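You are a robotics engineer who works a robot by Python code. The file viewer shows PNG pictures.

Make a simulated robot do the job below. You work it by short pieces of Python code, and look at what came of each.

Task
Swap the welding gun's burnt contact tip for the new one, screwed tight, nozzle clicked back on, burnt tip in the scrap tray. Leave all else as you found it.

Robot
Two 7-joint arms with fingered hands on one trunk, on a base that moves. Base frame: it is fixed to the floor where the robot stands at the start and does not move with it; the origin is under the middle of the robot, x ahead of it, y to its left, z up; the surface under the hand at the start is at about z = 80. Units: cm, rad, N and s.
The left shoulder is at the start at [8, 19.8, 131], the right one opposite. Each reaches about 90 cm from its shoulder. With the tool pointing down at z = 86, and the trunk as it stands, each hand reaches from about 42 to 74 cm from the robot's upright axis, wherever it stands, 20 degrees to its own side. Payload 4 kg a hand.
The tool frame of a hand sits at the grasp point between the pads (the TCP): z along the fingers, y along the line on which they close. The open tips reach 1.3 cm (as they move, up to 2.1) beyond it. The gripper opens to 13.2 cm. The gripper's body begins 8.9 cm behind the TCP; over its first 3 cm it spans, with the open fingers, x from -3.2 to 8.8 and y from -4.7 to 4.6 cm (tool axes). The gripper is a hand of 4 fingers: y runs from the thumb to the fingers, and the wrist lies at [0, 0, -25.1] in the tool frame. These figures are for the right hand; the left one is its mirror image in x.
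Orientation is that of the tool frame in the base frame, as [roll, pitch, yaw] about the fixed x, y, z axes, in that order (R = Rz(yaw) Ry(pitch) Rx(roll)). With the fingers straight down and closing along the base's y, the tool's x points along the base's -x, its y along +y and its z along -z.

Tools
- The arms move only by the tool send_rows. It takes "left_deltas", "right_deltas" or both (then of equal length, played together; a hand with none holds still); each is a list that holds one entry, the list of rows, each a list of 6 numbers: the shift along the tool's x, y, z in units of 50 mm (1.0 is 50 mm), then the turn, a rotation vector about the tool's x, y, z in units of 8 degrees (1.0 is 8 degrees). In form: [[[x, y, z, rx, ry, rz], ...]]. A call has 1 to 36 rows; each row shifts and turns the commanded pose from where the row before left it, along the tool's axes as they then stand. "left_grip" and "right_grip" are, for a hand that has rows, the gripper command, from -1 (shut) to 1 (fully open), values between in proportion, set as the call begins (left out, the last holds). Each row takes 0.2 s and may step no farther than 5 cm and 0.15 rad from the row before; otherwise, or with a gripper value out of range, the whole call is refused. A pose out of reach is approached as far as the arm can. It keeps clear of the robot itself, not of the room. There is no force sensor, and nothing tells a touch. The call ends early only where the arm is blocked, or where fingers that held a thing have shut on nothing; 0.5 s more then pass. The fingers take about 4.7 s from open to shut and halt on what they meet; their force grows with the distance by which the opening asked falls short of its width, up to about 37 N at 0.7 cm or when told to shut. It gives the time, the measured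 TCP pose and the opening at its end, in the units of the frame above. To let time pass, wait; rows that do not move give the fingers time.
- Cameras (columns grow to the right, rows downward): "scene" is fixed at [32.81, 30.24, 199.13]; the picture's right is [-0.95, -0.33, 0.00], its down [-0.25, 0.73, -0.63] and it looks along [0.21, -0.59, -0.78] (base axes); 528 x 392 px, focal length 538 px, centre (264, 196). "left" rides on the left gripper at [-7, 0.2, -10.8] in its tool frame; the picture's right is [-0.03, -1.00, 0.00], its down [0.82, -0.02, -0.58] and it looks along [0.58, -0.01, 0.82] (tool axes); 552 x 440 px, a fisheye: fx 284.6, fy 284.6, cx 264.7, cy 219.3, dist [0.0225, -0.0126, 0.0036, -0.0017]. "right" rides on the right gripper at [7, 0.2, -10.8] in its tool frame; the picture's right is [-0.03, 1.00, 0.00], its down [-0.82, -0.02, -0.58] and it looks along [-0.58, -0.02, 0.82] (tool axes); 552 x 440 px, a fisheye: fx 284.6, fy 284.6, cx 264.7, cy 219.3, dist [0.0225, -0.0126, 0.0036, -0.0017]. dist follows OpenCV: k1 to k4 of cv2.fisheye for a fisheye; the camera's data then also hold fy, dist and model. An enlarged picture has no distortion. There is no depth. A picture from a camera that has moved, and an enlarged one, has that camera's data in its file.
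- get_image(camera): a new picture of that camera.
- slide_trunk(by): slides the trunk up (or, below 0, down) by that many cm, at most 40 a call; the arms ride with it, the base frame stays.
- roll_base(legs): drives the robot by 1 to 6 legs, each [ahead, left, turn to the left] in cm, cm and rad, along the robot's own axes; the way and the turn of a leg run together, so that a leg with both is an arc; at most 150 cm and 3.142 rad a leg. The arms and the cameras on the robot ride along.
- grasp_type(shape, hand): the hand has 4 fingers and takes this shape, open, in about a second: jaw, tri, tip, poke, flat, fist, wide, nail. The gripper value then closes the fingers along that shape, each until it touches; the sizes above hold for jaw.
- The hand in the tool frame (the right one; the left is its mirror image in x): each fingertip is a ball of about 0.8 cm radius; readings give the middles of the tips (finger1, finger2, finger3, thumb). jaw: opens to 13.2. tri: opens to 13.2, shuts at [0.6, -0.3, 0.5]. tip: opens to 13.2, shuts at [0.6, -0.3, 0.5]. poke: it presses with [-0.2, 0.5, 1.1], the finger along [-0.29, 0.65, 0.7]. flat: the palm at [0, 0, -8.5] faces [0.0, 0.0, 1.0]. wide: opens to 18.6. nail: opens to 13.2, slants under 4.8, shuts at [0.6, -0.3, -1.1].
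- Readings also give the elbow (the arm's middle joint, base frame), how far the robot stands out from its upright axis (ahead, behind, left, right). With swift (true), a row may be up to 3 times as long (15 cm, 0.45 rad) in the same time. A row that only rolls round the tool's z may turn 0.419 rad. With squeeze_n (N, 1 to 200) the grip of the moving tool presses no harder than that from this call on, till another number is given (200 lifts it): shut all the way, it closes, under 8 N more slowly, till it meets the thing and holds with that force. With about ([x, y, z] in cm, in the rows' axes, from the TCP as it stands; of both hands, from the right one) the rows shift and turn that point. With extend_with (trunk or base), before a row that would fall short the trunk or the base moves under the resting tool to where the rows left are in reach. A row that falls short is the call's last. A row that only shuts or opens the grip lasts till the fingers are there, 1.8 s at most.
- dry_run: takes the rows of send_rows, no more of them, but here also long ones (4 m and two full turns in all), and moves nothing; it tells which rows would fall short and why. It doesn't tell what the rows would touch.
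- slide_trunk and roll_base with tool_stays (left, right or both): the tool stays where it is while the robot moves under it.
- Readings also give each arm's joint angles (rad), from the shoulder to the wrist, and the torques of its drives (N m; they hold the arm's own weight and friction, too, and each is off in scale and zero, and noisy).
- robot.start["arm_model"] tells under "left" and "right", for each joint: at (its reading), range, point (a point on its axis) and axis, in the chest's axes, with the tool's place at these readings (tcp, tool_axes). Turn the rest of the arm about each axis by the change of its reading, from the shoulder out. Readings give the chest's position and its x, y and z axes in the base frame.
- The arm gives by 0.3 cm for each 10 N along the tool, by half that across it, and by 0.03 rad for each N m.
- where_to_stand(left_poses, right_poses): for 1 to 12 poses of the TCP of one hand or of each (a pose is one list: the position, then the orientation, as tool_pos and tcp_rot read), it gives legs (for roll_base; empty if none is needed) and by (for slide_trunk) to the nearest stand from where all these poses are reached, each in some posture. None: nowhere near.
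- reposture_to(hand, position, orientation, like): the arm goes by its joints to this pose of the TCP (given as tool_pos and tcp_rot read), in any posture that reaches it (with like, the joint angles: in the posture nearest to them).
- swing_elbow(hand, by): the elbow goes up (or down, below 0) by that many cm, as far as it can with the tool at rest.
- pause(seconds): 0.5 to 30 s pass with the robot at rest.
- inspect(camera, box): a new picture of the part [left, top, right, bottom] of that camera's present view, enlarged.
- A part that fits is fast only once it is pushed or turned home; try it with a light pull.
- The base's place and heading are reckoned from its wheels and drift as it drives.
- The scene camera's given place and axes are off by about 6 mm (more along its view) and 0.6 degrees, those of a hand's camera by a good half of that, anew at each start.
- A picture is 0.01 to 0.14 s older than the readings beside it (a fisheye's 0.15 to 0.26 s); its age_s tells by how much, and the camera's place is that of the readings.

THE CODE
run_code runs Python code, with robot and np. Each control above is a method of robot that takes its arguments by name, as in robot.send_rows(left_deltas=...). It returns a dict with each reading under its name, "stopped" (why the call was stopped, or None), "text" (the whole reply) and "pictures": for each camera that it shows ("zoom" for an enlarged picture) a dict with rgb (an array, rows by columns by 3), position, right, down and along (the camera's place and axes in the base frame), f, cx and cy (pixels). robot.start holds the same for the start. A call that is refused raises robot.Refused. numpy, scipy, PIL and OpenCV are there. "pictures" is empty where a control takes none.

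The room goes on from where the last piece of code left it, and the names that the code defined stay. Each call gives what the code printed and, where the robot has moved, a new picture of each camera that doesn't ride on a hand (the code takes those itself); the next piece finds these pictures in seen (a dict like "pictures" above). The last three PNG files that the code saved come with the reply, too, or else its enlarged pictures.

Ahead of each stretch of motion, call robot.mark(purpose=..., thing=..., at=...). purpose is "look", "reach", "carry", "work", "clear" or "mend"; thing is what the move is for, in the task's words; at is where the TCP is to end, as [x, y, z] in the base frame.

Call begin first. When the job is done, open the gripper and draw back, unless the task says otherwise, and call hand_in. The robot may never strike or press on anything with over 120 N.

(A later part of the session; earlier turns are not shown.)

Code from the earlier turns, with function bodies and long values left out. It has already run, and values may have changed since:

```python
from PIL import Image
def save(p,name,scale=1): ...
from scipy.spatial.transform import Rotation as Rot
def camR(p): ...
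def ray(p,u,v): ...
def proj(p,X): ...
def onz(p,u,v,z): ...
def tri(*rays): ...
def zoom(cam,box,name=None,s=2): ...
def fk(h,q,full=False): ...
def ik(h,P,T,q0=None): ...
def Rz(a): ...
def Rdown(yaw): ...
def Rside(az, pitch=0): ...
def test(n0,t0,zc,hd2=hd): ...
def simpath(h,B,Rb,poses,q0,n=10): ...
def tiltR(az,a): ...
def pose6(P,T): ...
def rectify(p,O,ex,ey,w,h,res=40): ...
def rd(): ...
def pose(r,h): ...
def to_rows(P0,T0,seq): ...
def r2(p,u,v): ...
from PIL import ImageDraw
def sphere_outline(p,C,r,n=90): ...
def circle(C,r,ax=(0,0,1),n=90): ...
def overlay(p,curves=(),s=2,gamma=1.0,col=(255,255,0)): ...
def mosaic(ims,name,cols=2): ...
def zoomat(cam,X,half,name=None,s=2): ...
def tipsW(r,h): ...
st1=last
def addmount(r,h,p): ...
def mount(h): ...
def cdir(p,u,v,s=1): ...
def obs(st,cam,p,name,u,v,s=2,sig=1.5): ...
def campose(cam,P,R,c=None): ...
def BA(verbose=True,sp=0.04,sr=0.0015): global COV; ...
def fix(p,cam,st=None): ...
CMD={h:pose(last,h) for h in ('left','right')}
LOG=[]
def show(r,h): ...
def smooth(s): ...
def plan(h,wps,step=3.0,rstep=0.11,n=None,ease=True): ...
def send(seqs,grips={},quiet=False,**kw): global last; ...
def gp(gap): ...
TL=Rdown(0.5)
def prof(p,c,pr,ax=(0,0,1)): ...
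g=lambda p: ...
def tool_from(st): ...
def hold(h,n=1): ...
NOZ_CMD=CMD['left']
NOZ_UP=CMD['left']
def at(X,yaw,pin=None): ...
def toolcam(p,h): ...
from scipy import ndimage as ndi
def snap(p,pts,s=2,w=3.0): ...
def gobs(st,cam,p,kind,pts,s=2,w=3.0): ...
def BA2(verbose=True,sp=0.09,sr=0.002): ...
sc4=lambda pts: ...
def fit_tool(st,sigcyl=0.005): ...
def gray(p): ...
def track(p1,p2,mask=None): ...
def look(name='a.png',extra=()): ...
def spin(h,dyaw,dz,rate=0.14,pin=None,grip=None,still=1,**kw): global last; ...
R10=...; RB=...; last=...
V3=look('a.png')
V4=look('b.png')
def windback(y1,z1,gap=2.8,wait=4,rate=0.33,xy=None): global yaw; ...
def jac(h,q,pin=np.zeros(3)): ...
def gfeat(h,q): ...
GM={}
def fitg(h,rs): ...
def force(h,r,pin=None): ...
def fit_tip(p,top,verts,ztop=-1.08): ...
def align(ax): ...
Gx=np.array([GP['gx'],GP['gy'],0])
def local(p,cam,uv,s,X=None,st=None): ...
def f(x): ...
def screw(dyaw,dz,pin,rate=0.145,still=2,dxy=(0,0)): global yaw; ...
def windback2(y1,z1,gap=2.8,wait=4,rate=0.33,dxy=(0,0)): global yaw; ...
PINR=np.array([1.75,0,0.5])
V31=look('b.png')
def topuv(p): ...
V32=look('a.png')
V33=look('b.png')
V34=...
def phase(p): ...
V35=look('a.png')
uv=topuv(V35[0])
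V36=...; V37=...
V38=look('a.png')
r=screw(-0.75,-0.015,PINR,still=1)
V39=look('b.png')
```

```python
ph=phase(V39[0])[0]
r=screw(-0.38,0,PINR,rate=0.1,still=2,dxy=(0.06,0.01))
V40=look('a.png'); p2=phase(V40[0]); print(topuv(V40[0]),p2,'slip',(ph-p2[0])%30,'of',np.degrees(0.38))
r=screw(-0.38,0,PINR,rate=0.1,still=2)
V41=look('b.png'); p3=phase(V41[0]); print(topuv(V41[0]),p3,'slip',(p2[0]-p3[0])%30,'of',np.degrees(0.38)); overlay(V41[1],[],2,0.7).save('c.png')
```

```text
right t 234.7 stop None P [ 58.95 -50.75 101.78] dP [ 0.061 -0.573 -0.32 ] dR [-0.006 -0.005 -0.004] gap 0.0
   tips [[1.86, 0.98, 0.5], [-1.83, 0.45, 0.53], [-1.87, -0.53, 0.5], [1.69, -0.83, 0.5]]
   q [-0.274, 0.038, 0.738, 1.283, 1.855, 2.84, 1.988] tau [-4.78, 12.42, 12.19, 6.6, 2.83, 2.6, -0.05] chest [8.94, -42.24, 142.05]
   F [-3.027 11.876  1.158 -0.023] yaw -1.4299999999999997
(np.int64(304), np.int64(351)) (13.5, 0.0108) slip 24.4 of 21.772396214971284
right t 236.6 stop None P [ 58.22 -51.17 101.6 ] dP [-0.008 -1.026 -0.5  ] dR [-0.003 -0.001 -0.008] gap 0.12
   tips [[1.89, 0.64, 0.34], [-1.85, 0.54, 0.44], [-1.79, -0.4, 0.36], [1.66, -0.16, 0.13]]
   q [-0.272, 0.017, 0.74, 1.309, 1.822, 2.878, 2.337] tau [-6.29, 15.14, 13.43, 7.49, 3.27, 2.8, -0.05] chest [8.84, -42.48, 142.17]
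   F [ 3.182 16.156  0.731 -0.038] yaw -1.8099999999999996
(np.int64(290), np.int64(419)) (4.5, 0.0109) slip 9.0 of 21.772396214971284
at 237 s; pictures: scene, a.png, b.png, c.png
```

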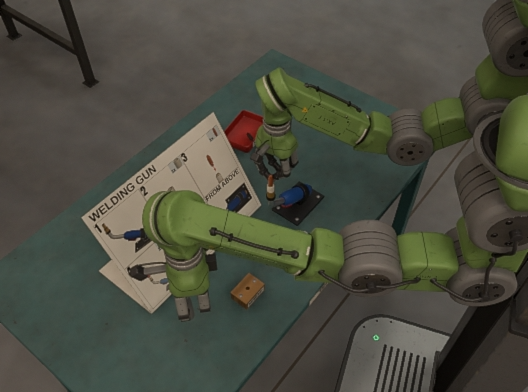

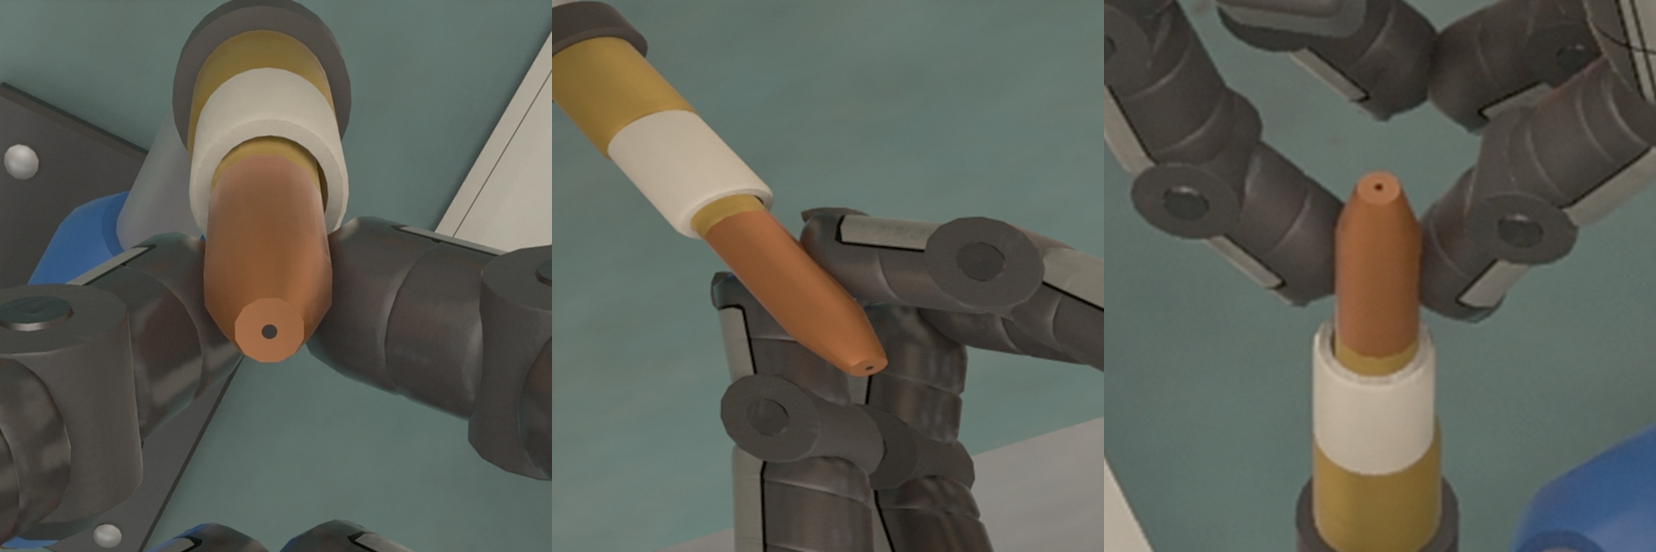

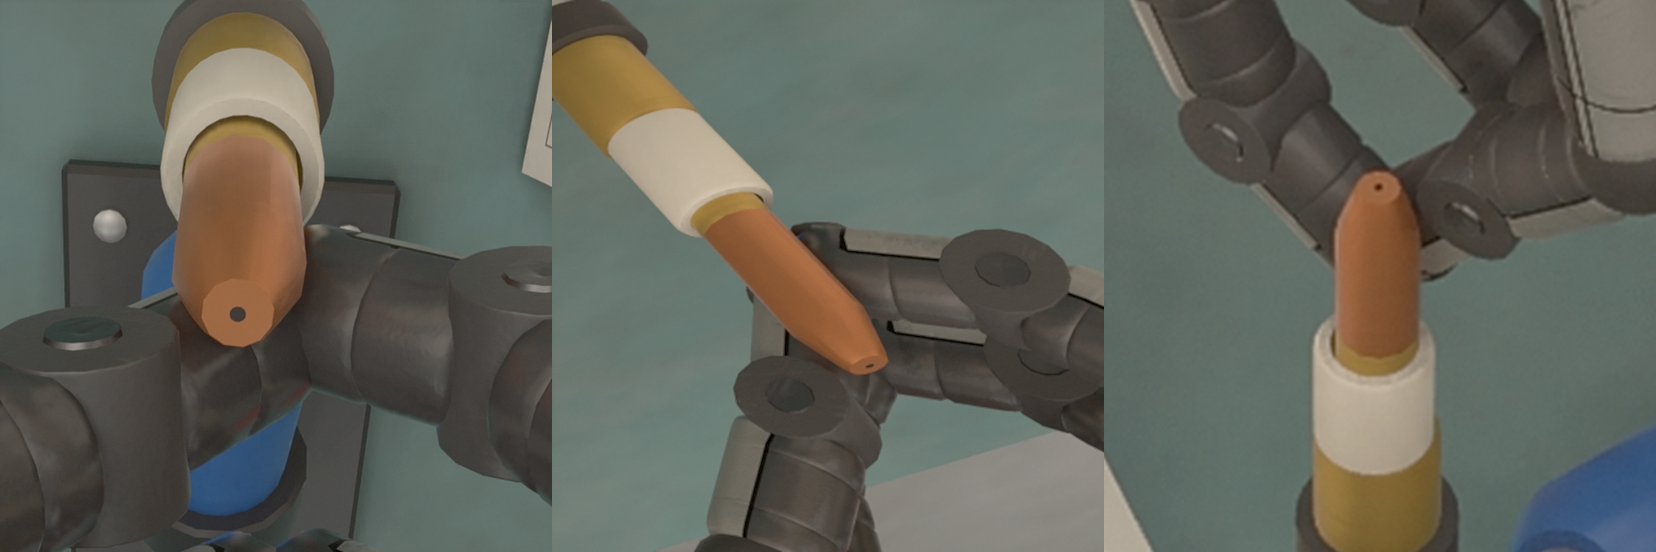

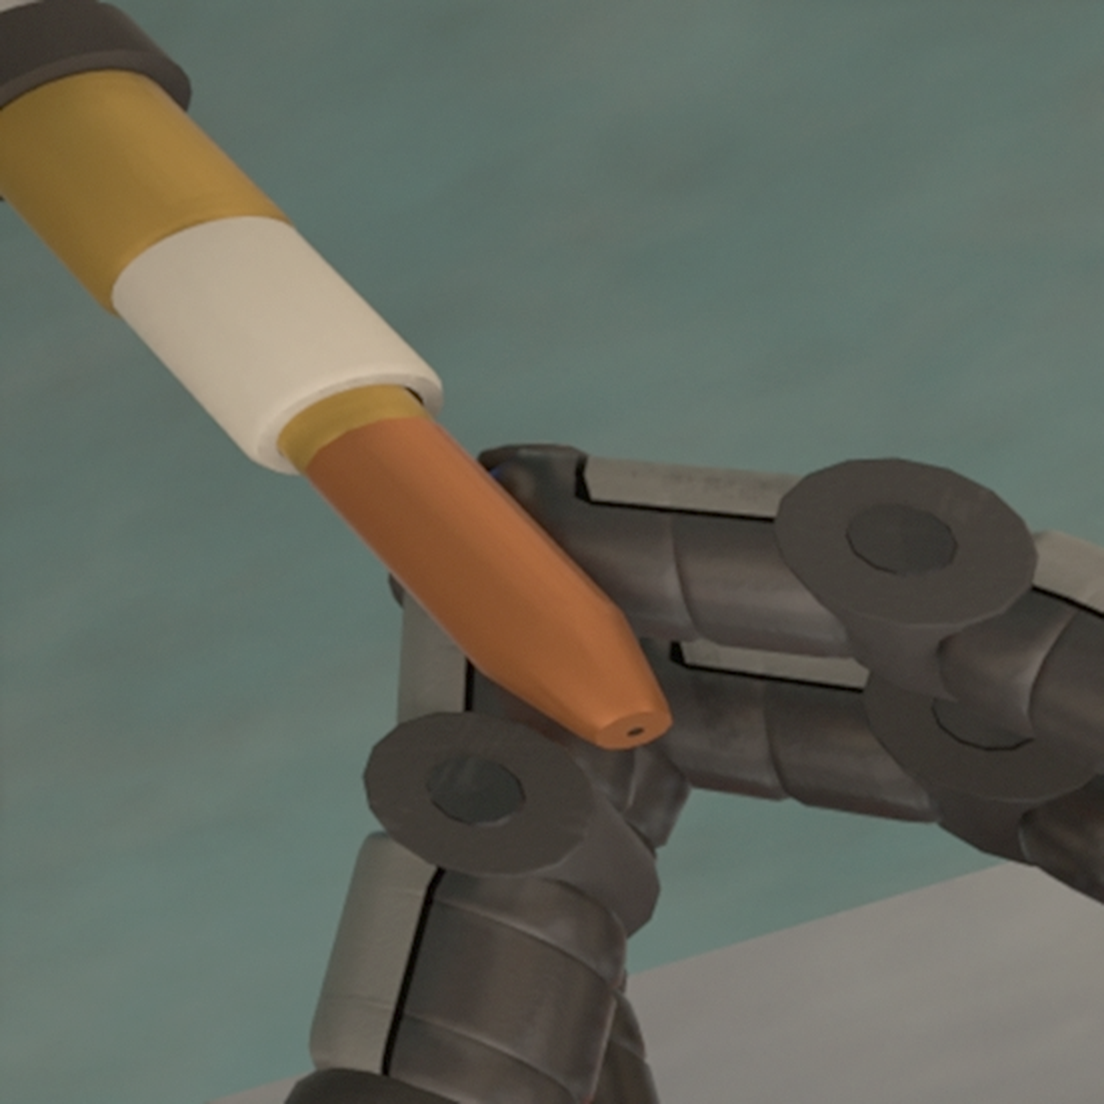

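```python
def topuv(p):
    a=np.asarray(p['rgb']).astype(float); R_=a[...,0]-a[...,2]
    s=ndi.gaussian_filter(R_,13)-ndi.gaussian_filter(R_,3.5); w=s[290:420,220:310]; i,j=np.unravel_index(np.argmax(w),w.shape); return int(j+220),int(i+290)
def wyaw(p):
    T=Rot.from_matrix(camR(p)).as_matrix()@mount('right')[1].T; return np.degrees(np.arctan2(-T[1,0],-T[0,0]))
for v in (V36,V37,V38,V39,V40,V41):
    p=v[0]; ph=phase(p); print(topuv(p),ph,round(wyaw(p),1),'world',round((wyaw(p)-ph[0])%30,1))
ims=[]
for v in (V38,V39,V40,V41):
    p=v[0]; u,vv=topuv(p); f=fix(p,'right'); C=onz(f,u,vv,103.2)
    ims.append(Image.fromarray(rectify(f,C+[-0.5,0.5,0],np.array([1,0,0.]),np.array([0,-1,0.]),1,1,400)))
mosaic(ims,'a.png',4)
```

```text
(278, 400) (9.6, 0.0045) -80.5 world 29.9
(264, 384) (21.8, 0.0029) 171.8 world 0.0
(271, 396) (17.3, 0.003) -17.5 world 25.2
(270, 384) (7.9, 0.0039) -60.1 world 22.0
(269, 331) (15.9, 0.0038) -82.3 world 21.8
(237, 314) (23.6, 0.0039) -104.2 world 22.2
at 237 s; pictures: a.png
```

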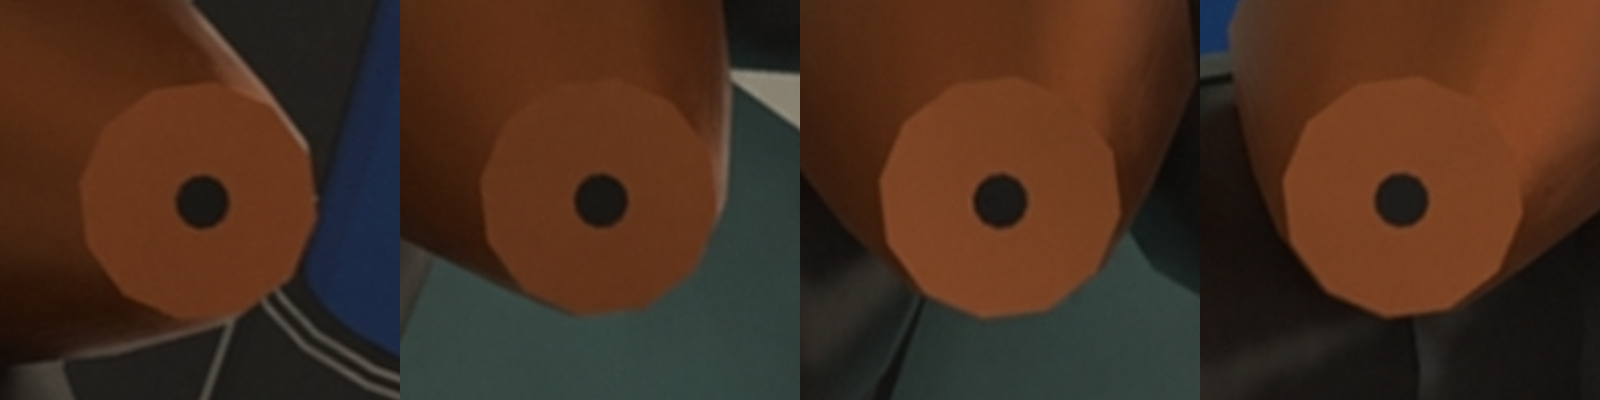

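```python
def wphase(p,uv=None,z=None):
    u,v=topuv(p) if uv is None else uv; f=fix(p,'right'); C=onz(f,u,v,f['position'][2]-9.8)
    a=np.asarray(p['rgb']).astype(float); th=np.linspace(0,2*np.pi,360,endpoint=False); rr=np.linspace(0.24,0.36,121)
    X=C+np.stack([np.outer(np.cos(th),rr),np.outer(np.sin(th),rr),np.zeros((360,121))],-1); uv=proj(f,X.reshape(-1,3))
    I=np.stack([ndi.map_coordinates(ndi.gaussian_filter(a[...,c],0.7),[uv[:,1],uv[:,0]],order=3).reshape(360,121) for c in range(3)],-1)
    g=np.sqrt((np.gradient(I,axis=1)**2).sum(-1)); g4=g**6; rad=(g4*rr).sum(1)/g4.sum(1); w=np.minimum(g.max(1)/np.median(g.max(1)),1)
    B=np.stack([np.ones(360)]+[f_(k*th) for k in (1,2,3,12) for f_ in (np.cos,np.sin)],1); c=np.linalg.lstsq(B*w[:,None],rad*w,rcond=None)[0]
    return round(float(np.degrees(np.arctan2(c[-1],c[-2])/12)%30),1),round(float(np.hypot(c[-1],c[-2])),4)
print('burnt',wphase(R10,(275,375.7)),wphase(V3[0],(278,378)),wphase(V4[0],(279,380)))
for k in range(27,42): p=globals()['V%d'%k][0]; print(k,round(wyaw(p),1),wphase(p))
# heights in the fixed scene camera: old tip tight against new tip now
ims=[overlay(v[2],[],8,0.65).crop((1950,1000,2270,1750)) for v in (V3,V38,V39,V40,V41)]
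for im in ims:
    d=ImageDraw.Draw(im)
    for y in (65,105,590): d.line([0,y,320,y],fill=(255,255,0))
mosaic(ims,'a.png',5)
```

```text
burnt (24.9, 0.0014) (20.8, 0.0019) (22.9, 0.0012)
27 -139.8 (22.6, 0.0037)
28 -139.9 (22.7, 0.004)
29 151.5 (14.1, 0.0039)
30 -114.8 (16.1, 0.0037)
31 -142.6 (17.3, 0.0035)
32 -80.5 (24.7, 0.0026)
33 -142.2 (22.2, 0.0037)
34 -80.8 (25.4, 0.0038)
35 -142.4 (23.0, 0.0036)
36 -80.5 (29.8, 0.0045)
37 171.8 (30.0, 0.0029)
38 -17.5 (25.2, 0.0031)
39 -60.1 (21.9, 0.0038)
40 -82.3 (21.8, 0.0038)
41 -104.2 (22.2, 0.0039)
at 237 s; pictures: a.png
```

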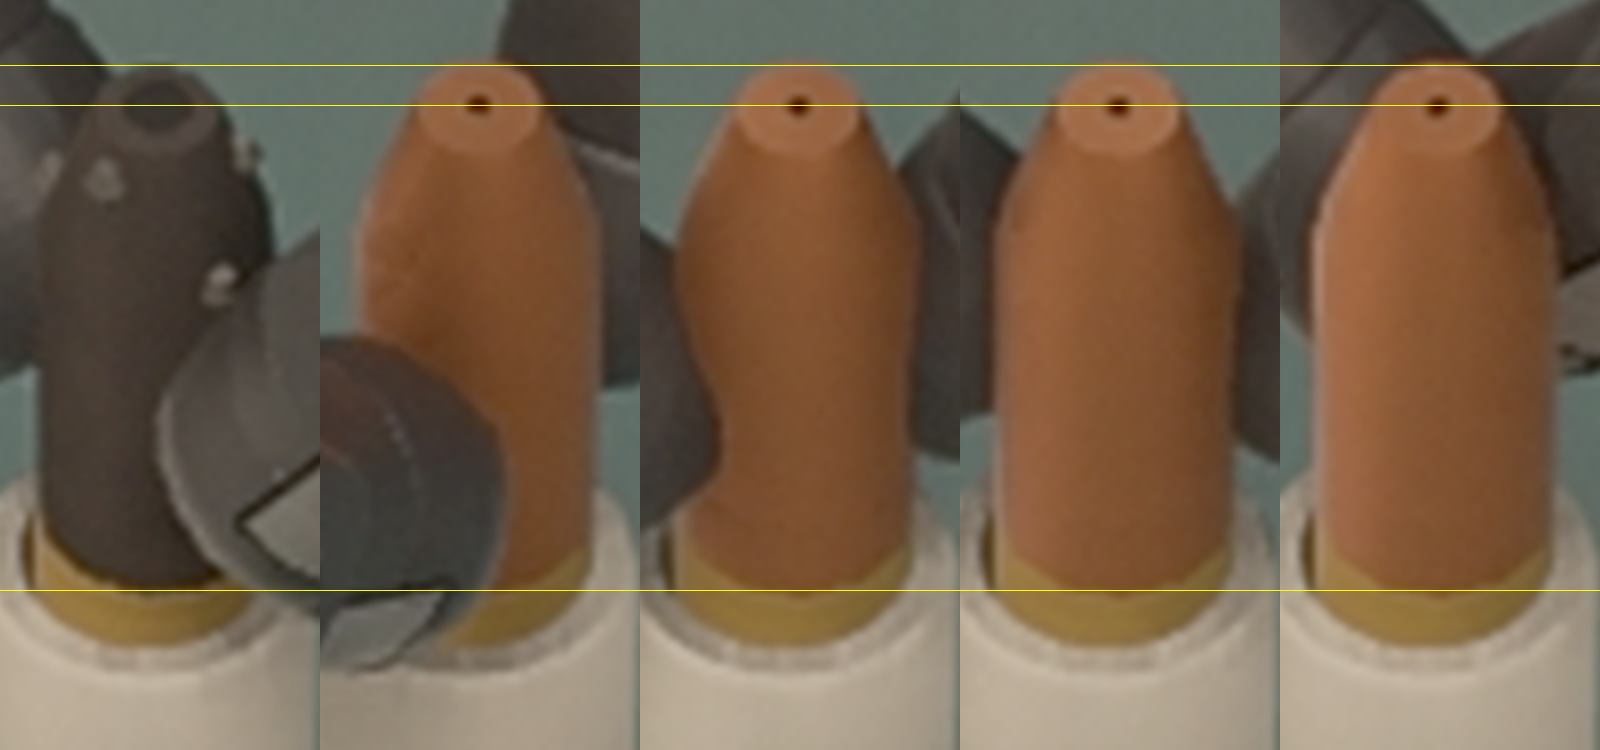

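```python
robot.mark(purpose='mend',thing='new contact tip',at=list(map(float,CMD['right'][0])))
P,T=CMD['right']
r=send({'right':[(P+[0,0,0.3*min(1,k/4)],T) for k in range(1,8)]},{'right':gp(2.2)}); print(force('right',r))
V42=look('a.png'); print(topuv(V42[0]),wphase(V42[0])); mosaic([overlay(R10,[],1.5,0.7),overlay(V42[0],[],1.5,0.7)],'b.png'); overlay(V42[1],[],2,0.7).save('c.png')
```

```text
right t 239.1 stop None P [ 58.19 -50.23 101.93] dP [-0.038 -0.086 -0.47 ] dR [ 0.002  0.001 -0.001] gap 2.07
   tips [[1.84, 1.99, 0.52], [-1.79, 1.71, 0.54], [-1.83, -1.85, 0.53], [1.91, -1.83, 0.56]]
   q [-0.281, 0.005, 0.77, 1.279, 1.878, 2.831, 2.388] tau [0.22, 11.94, 11.34, 6.26, -0.04, 0.1, -0.09] chest [9.07, -41.89, 142.42]
[-0.547 -0.161  0.45  -0.007]
(271, 388) (22.4, 0.0037)
at 239 s; pictures: scene, a.png, b.png, c.png
```

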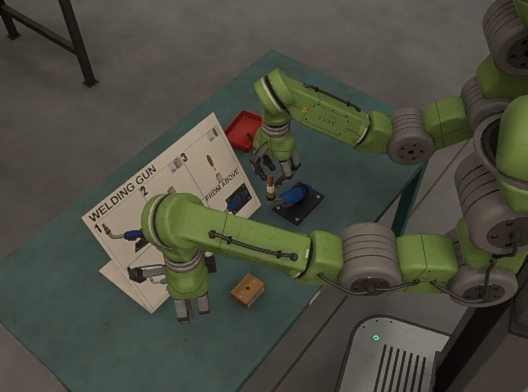

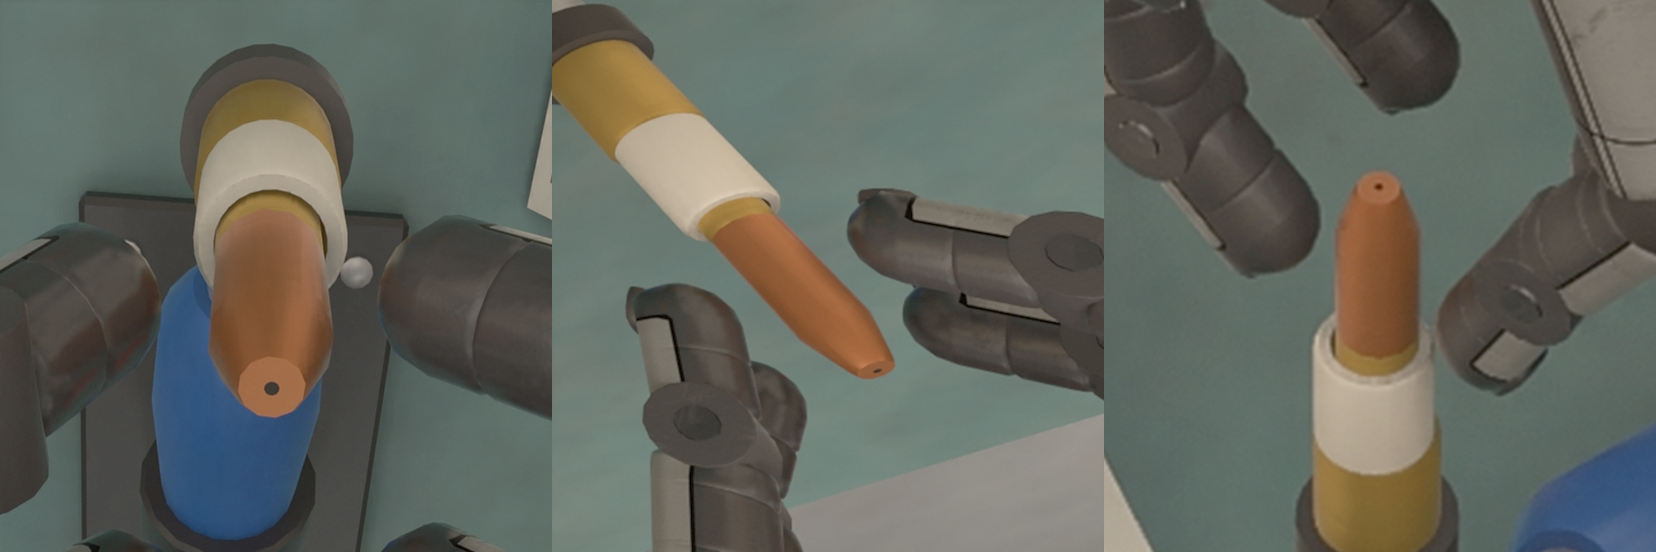

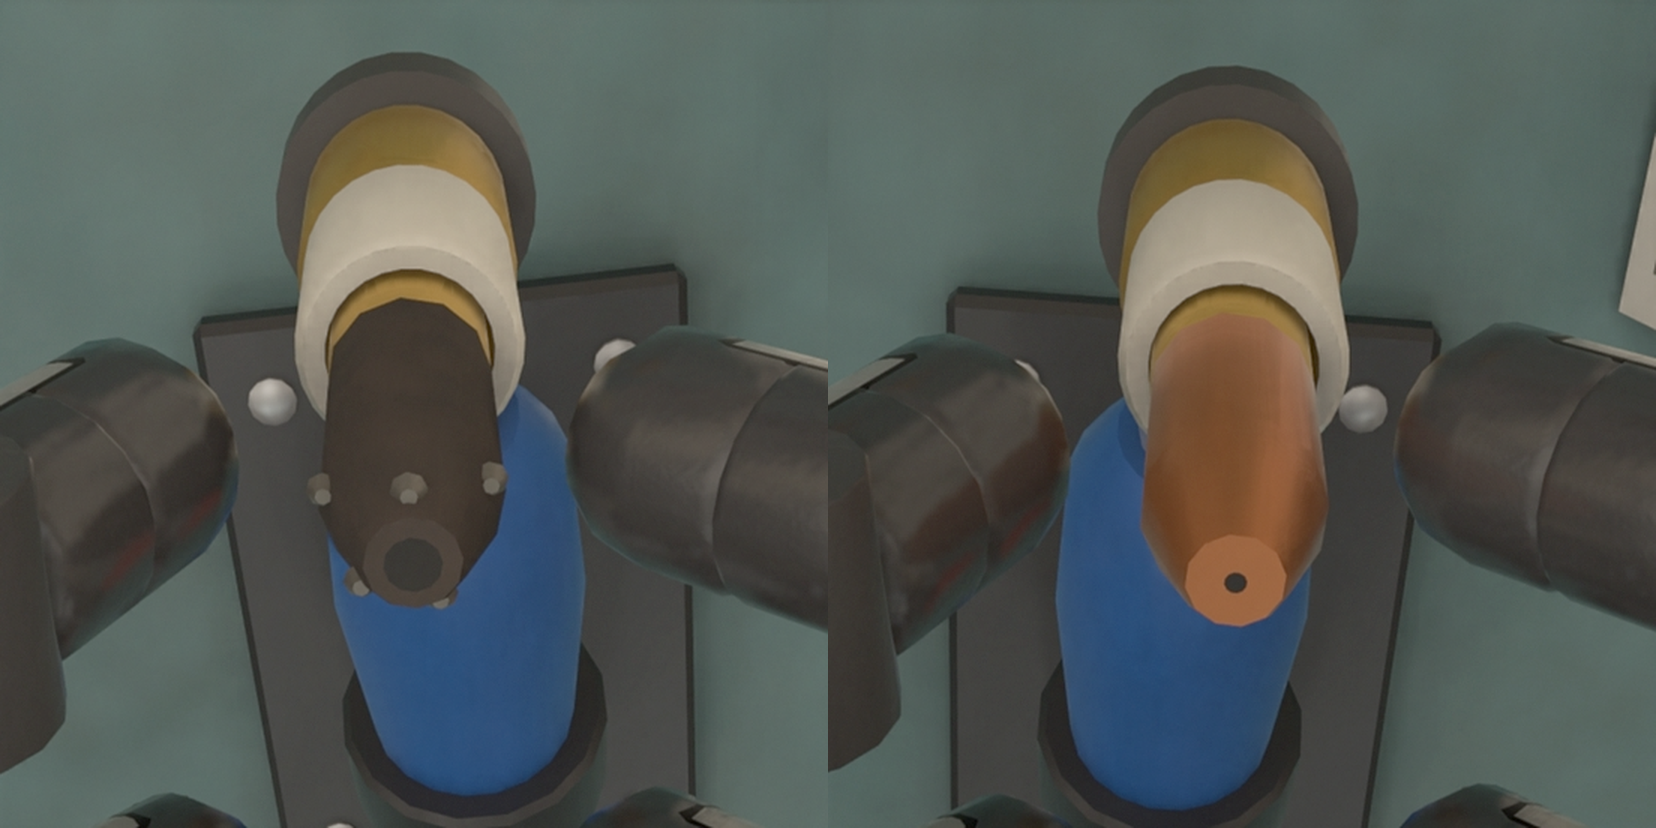

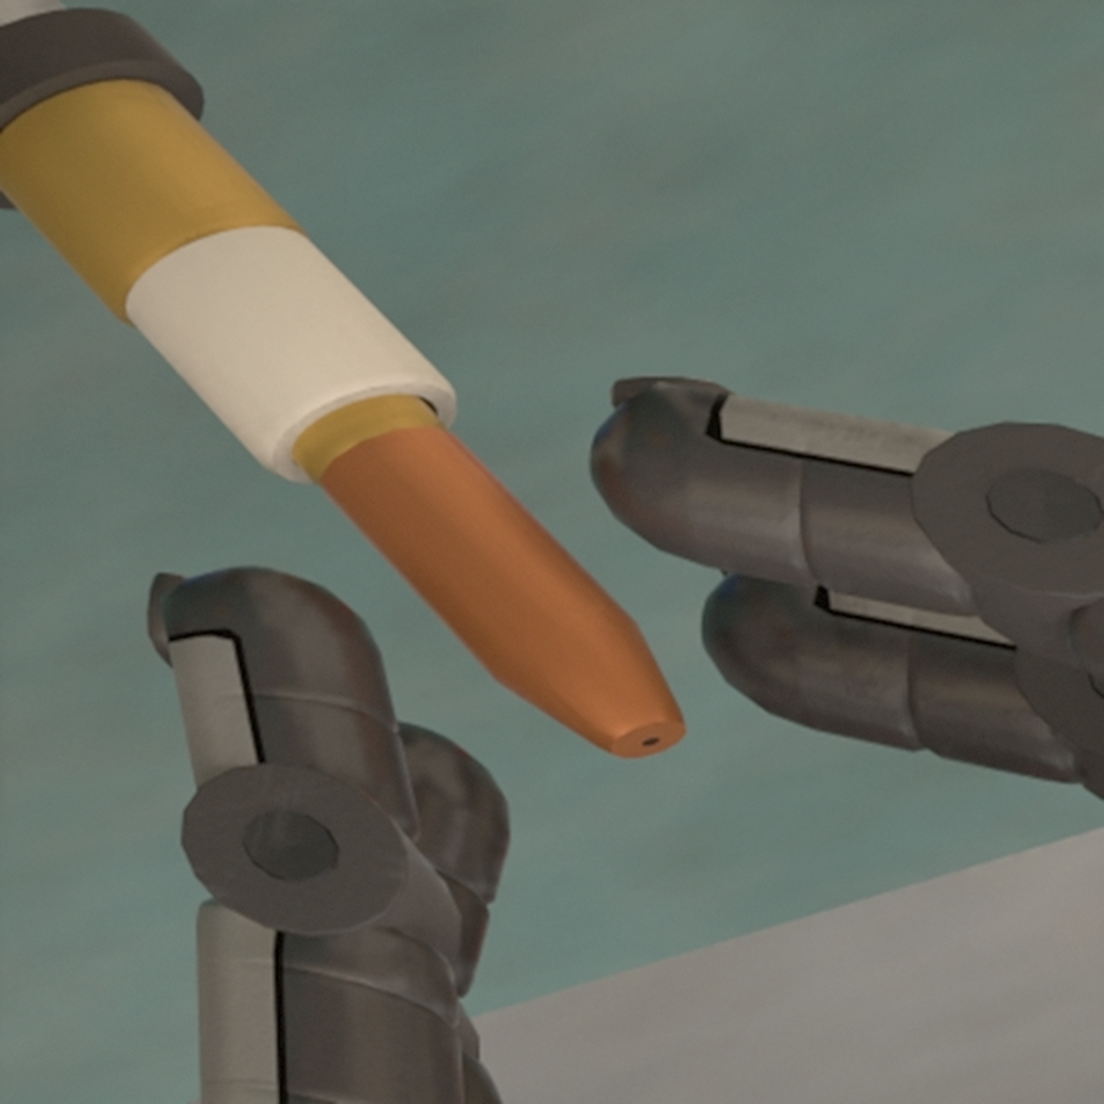

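```python
P,T=CMD['right']
robot.mark(purpose='work',thing='new contact tip',at=list(map(float,P)))
r=send({'right':[(P+T@[0.06,0,0],T)]*8},{'right':-1}); print(force('right',r)); p=zoom('right',RB); print(topuv(p),wphase(p))
r=screw(-0.26,-0.08,PINR,rate=0.07,still=1)
V43=look('a.png'); print(topuv(V43[0]),wphase(V43[0]),wyaw(V43[0])-wyaw(p))
```

```text
right t 242.2 stop None P [ 58.29 -50.02 101.9 ] dP [ 0.047  0.066 -0.5  ] dR [ 0.     0.002 -0.001] gap 0.51
   tips [[1.77, 0.97, 0.49], [-1.9, 0.44, 0.28], [-1.76, -0.45, 0.28], [1.87, -1.0, 0.44]]
   q [-0.284, 0.009, 0.766, 1.279, 1.878, 2.829, 2.391] tau [0.04, 13.54, 12.78, 7.2, -0.24, -0.14, 0.04] chest [9.11, -41.87, 142.41]
[ 2.147  0.036  2.025 -0.077]
(268, 405) (22.2, 0.0038)
right t 243.9 stop None P [ 57.91 -49.96 101.94] dP [ 0.091 -0.038 -0.38 ] dR [0.001 0.001 0.01 ] gap 0.55
   tips [[1.77, 0.97, 0.49], [-1.9, 0.44, 0.28], [-1.75, -0.41, 0.25], [1.72, -1.01, 0.38]]
   q [-0.29, 0.005, 0.742, 1.312, 1.861, 2.847, 2.63] tau [1.79, 12.01, 11.75, 6.96, -0.67, -0.33, 0.05] chest [9.08, -41.94, 142.53]
   F [-1.513 -3.405  2.935 -0.12 ] yaw -2.0699999999999994
(271, 409) (21.7, 0.0036) -14.325516309201276
at 244 s; pictures: scene, a.png
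```

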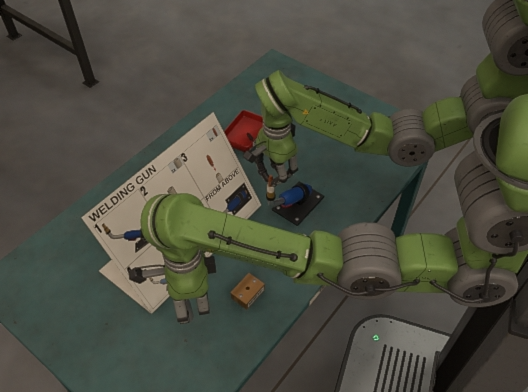

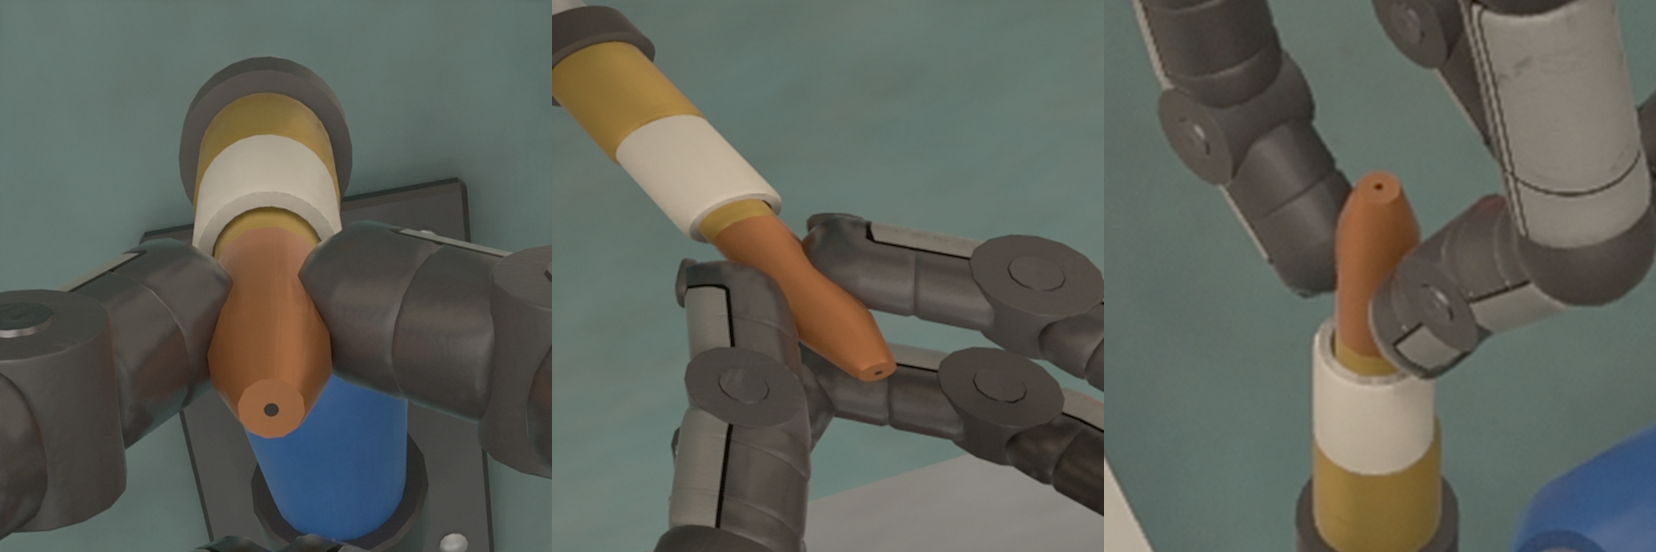

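```python
P,T=CMD['right']
sr=[(P,T)]*4+plan('right',[(P+[0,0,4.5],T),([57.5,-60,108],T),([57,-80,108],T)],step=2.5,n=16)
Pl0,_=CMD['left']; up=NOZ_UP[0]+[0,0,-0.7]
sl=[CMD['left']]*9+plan('left',[(up+[0.2,3,0.7],TL),(up,TL)],n=17); sl+=[sl[-1]]*2
sr2=sr+[sr[-1]]*(len(sl)-len(sr))
d=robot.dry_run(left_deltas=[to_rows(*CMD['left'],sl)],right_deltas=[to_rows(*CMD['right'],sr2)]); print(d['text'],min(np.linalg.norm(a[0]-b[0]) for a,b in zip(sl,sr2)))
if d['text'].startswith('every'):
    robot.mark(purpose='carry',thing='nozzle',at=list(map(float,NOZ_CMD[0])))
    r=send({'left':sl,'right':sr2},{'right':gp(4.0)})
    L44=zoomat('left',Gx+[0,0,106.3],85); addmount(r,'left',L44); overlay(L44,[],2,0.7).save('a.png')
    S44=zoom('scene',[227,143,315,208]); overlay(S44,[],3,0.7).crop((400,0,1200,1176)).save('b.png')
```

```text
every row is in reach
left fingertips at the last pose, as now bent (base frame): [[57.8, -46.9, 109.7], [55.3, -49.8, 109.8], [55.7, -50.6, 109.8], [59.4, -49.8, 109.7]]
right fingertips at the last pose, as now bent (base frame): [[58.8, -79.0, 107.0], [56.6, -81.9, 107.2], [55.9, -81.5, 107.2], [57.0, -78.2, 107.1]] 30.731786010969515
left t 251.8 stop None P [ 56.94 -49.22 110.22] dP [-0.077  0.115  0.19 ] dR [ 0.     0.003 -0.007] gap 1.36
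   tips [[-1.81, 1.67, 0.41], [1.84, 0.38, 0.32], [1.82, -0.51, 0.24], [-1.85, -1.68, 0.43]]
   q [-0.579, 0.101, 1.232, 0.679, 2.0, 2.695, -1.632] tau [-0.08, 14.44, 12.98, 7.98, -0.11, -0.11, 0.03] chest [8.9, -42.14, 142.85]
right t 251.8 stop None P [ 57.04 -80.   107.52] dP [ 0.04  0.   -0.48] dR [ 0.002 -0.     0.006] gap 4.0
   tips [[1.72, 2.66, 0.59], [-1.72, 2.76, 0.54], [-1.88, -2.73, 0.44], [1.82, -2.81, 0.53]]
   q [0.408, -0.084, 1.22, 0.906, 1.922, 2.78, 1.997] tau [0.27, 11.78, 12.51, 5.99, 0.06, 0.08, 0.0] chest [8.9, -42.14, 142.85]
at 252 s; pictures: scene, a.png, b.png
```

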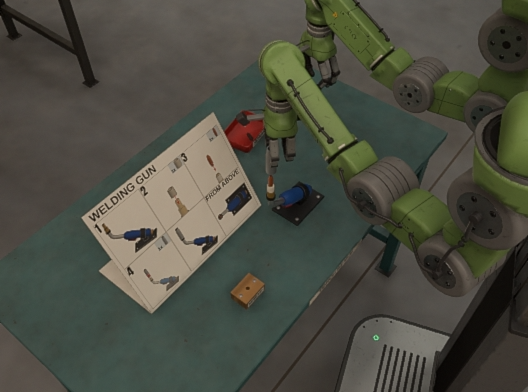

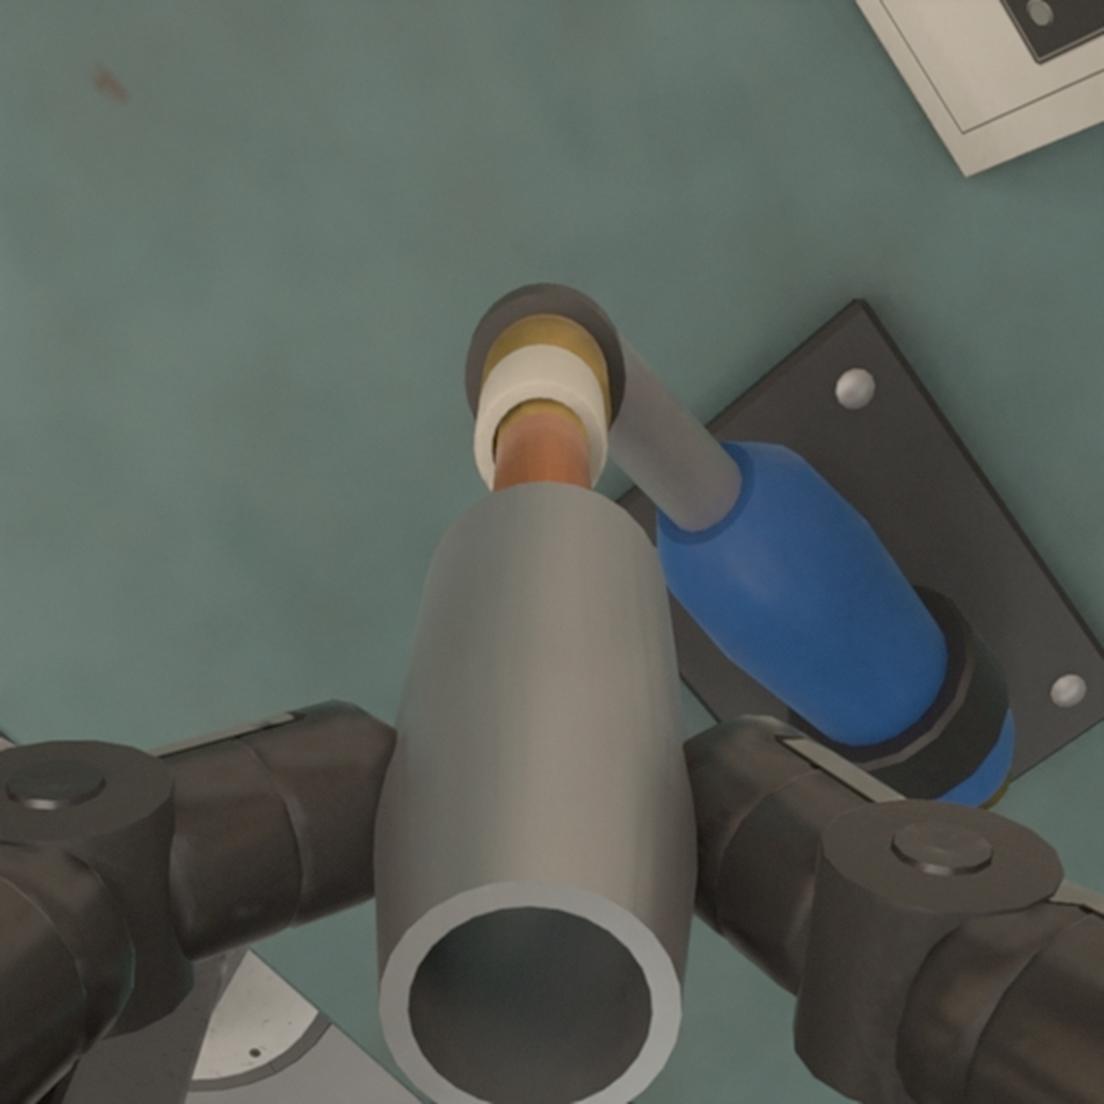

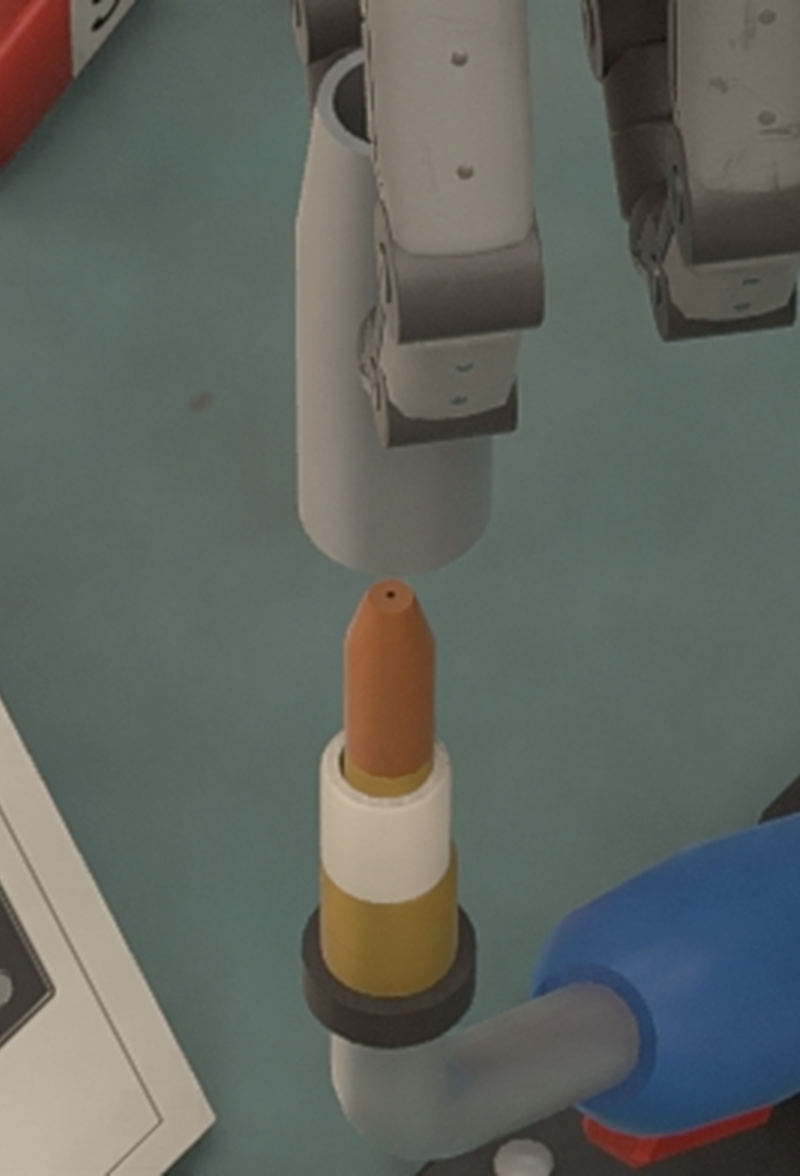

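```python
def fitg2(h,rs,prior):
    A=np.vstack([np.c_[gfeat(h,r[h+'_joint angles']),np.eye(7)] for r in rs]); b=np.concatenate([r[h+'_joint torques'] for r in rs])
    W=np.diag([0.1]*4+[1]*7); A=np.vstack([A,W]); b=np.r_[b,W@np.r_[prior,np.zeros(7)]]
    GM[h]=np.linalg.lstsq(A,b,rcond=None)[0]; print(GM[h])
fitg2('left',[robot.start,st1]+[r for i,(h,c,r) in enumerate(LOG) if i not in (2,3)][:8]+[last],GM['right'][:4])
P,T=CMD['left']; seq=plan('left',[(P+[0.07,0.05,-4.5],T)],n=6)
r=send({'left':seq+[seq[-1]]*2}); print(force('left',r))
LB=[190,95,340,245]
def lookL(name):
    a=zoom('left',LB); c=zoom('scene',[227,153,315,218]); mosaic([overlay(a,[],1.7,0.7),overlay(c,[],3,0.7).crop((450,120,1150,1058))],name); return a,c
W1=lookL('a.png')
```

```text
[23.458 13.65  20.548  2.981 -0.109  0.288 -0.866  0.689 -0.035 -0.089  0.065]
left t 253.9 stop None P [ 57.07 -49.24 105.62] dP [-0.017  0.045  0.09 ] dR [ 0.     0.003 -0.007] gap 1.36
   tips [[-1.81, 1.67, 0.41], [1.84, 0.38, 0.32], [1.82, -0.51, 0.24], [-1.85, -1.68, 0.43]]
   q [-0.578, 0.086, 1.105, 0.749, 2.145, 2.519, -1.487] tau [-0.05, 13.75, 12.69, 8.1, -0.15, -0.02, 0.04] chest [8.91, -42.16, 142.89]
[-1.266  1.415  1.119 -0.073]
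at 254 s; pictures: scene, a.png
```

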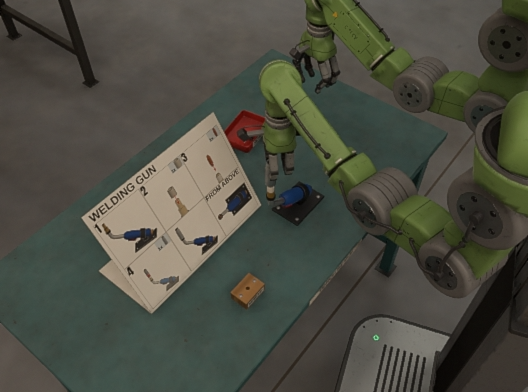

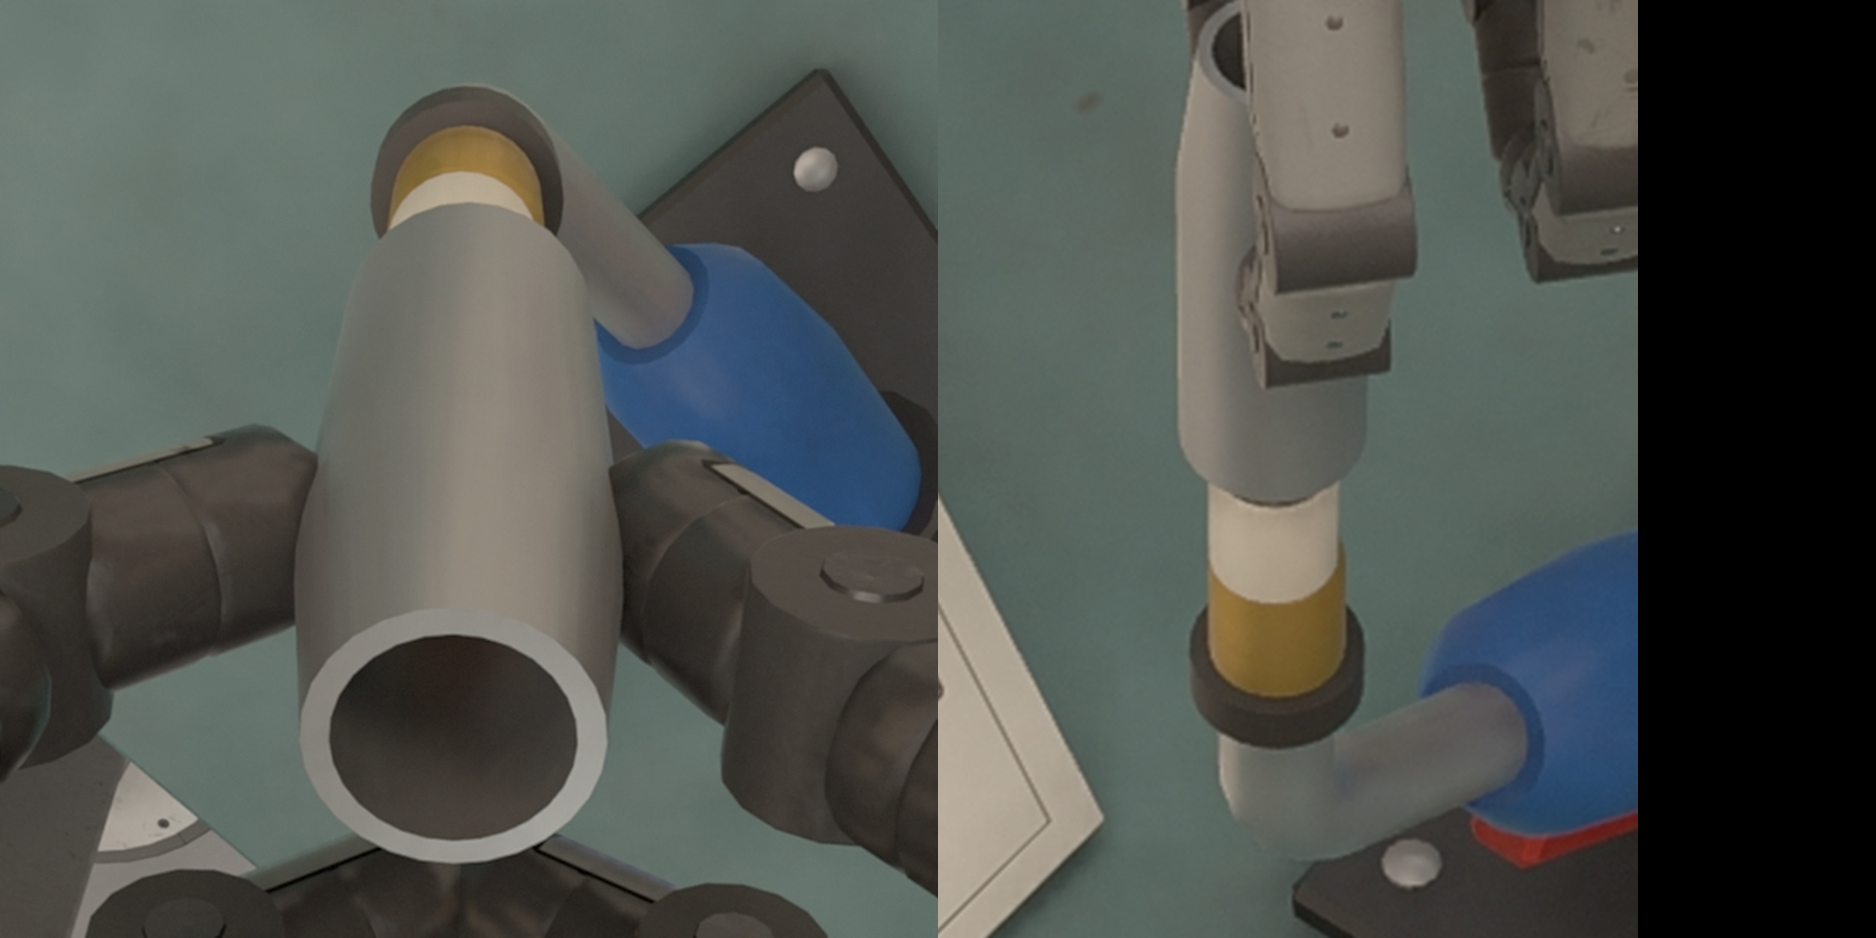

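```python
F0=force('left',last)
P,T=CMD['left']; seq=plan('left',[(P+[-0.03,0,-2.9],T)],n=7)
r=send({'left':seq}); F=force('left',r)-F0; print(F)
W2=lookL('a.png')
if F[2]>-5:
    P,T=CMD['left']; tgt=np.r_[P[:2],NOZ_CMD[0][2]-0.1]
    robot.mark(purpose='work',thing='nozzle',at=list(map(float,tgt)))
    seq=plan('left',[(tgt,T)],n=5)
    r=send({'left':seq+[seq[-1]]}); print(force('left',r)-F0)
    W3=lookL('b.png')
```

```text
left t 255.8 stop None P [ 56.96 -49.25 102.87] dP [-0.097  0.035  0.24 ] dR [-0.     0.002 -0.007] gap 1.36
   tips [[-1.81, 1.67, 0.41], [1.84, 0.38, 0.32], [1.82, -0.51, 0.24], [-1.85, -1.68, 0.43]]
   q [-0.576, 0.084, 1.016, 0.799, 2.21, 2.433, -1.424] tau [-0.01, 13.83, 12.63, 8.31, -0.1, -0.15, 0.06] chest [8.9, -42.16, 142.89]
[ 1.2   -0.982 -0.676  0.047]
left t 257.5 stop None P [ 57.27 -49.37 101.64] dP [ 0.213 -0.085  0.51 ] dR [-0.001 -0.006 -0.005] gap 1.38
   tips [[-1.81, 1.67, 0.41], [1.84, 0.38, 0.32], [1.82, -0.51, 0.24], [-1.88, -1.6, 0.36]]
   q [-0.578, 0.096, 0.967, 0.815, 2.241, 2.384, -1.388] tau [0.02, 10.85, 9.24, 5.99, -0.18, -0.3, 0.06] chest [8.81, -42.24, 142.82]
[ 2.583 -1.093 -8.337  0.058]
at 257 s; pictures: scene, a.png, b.png
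```

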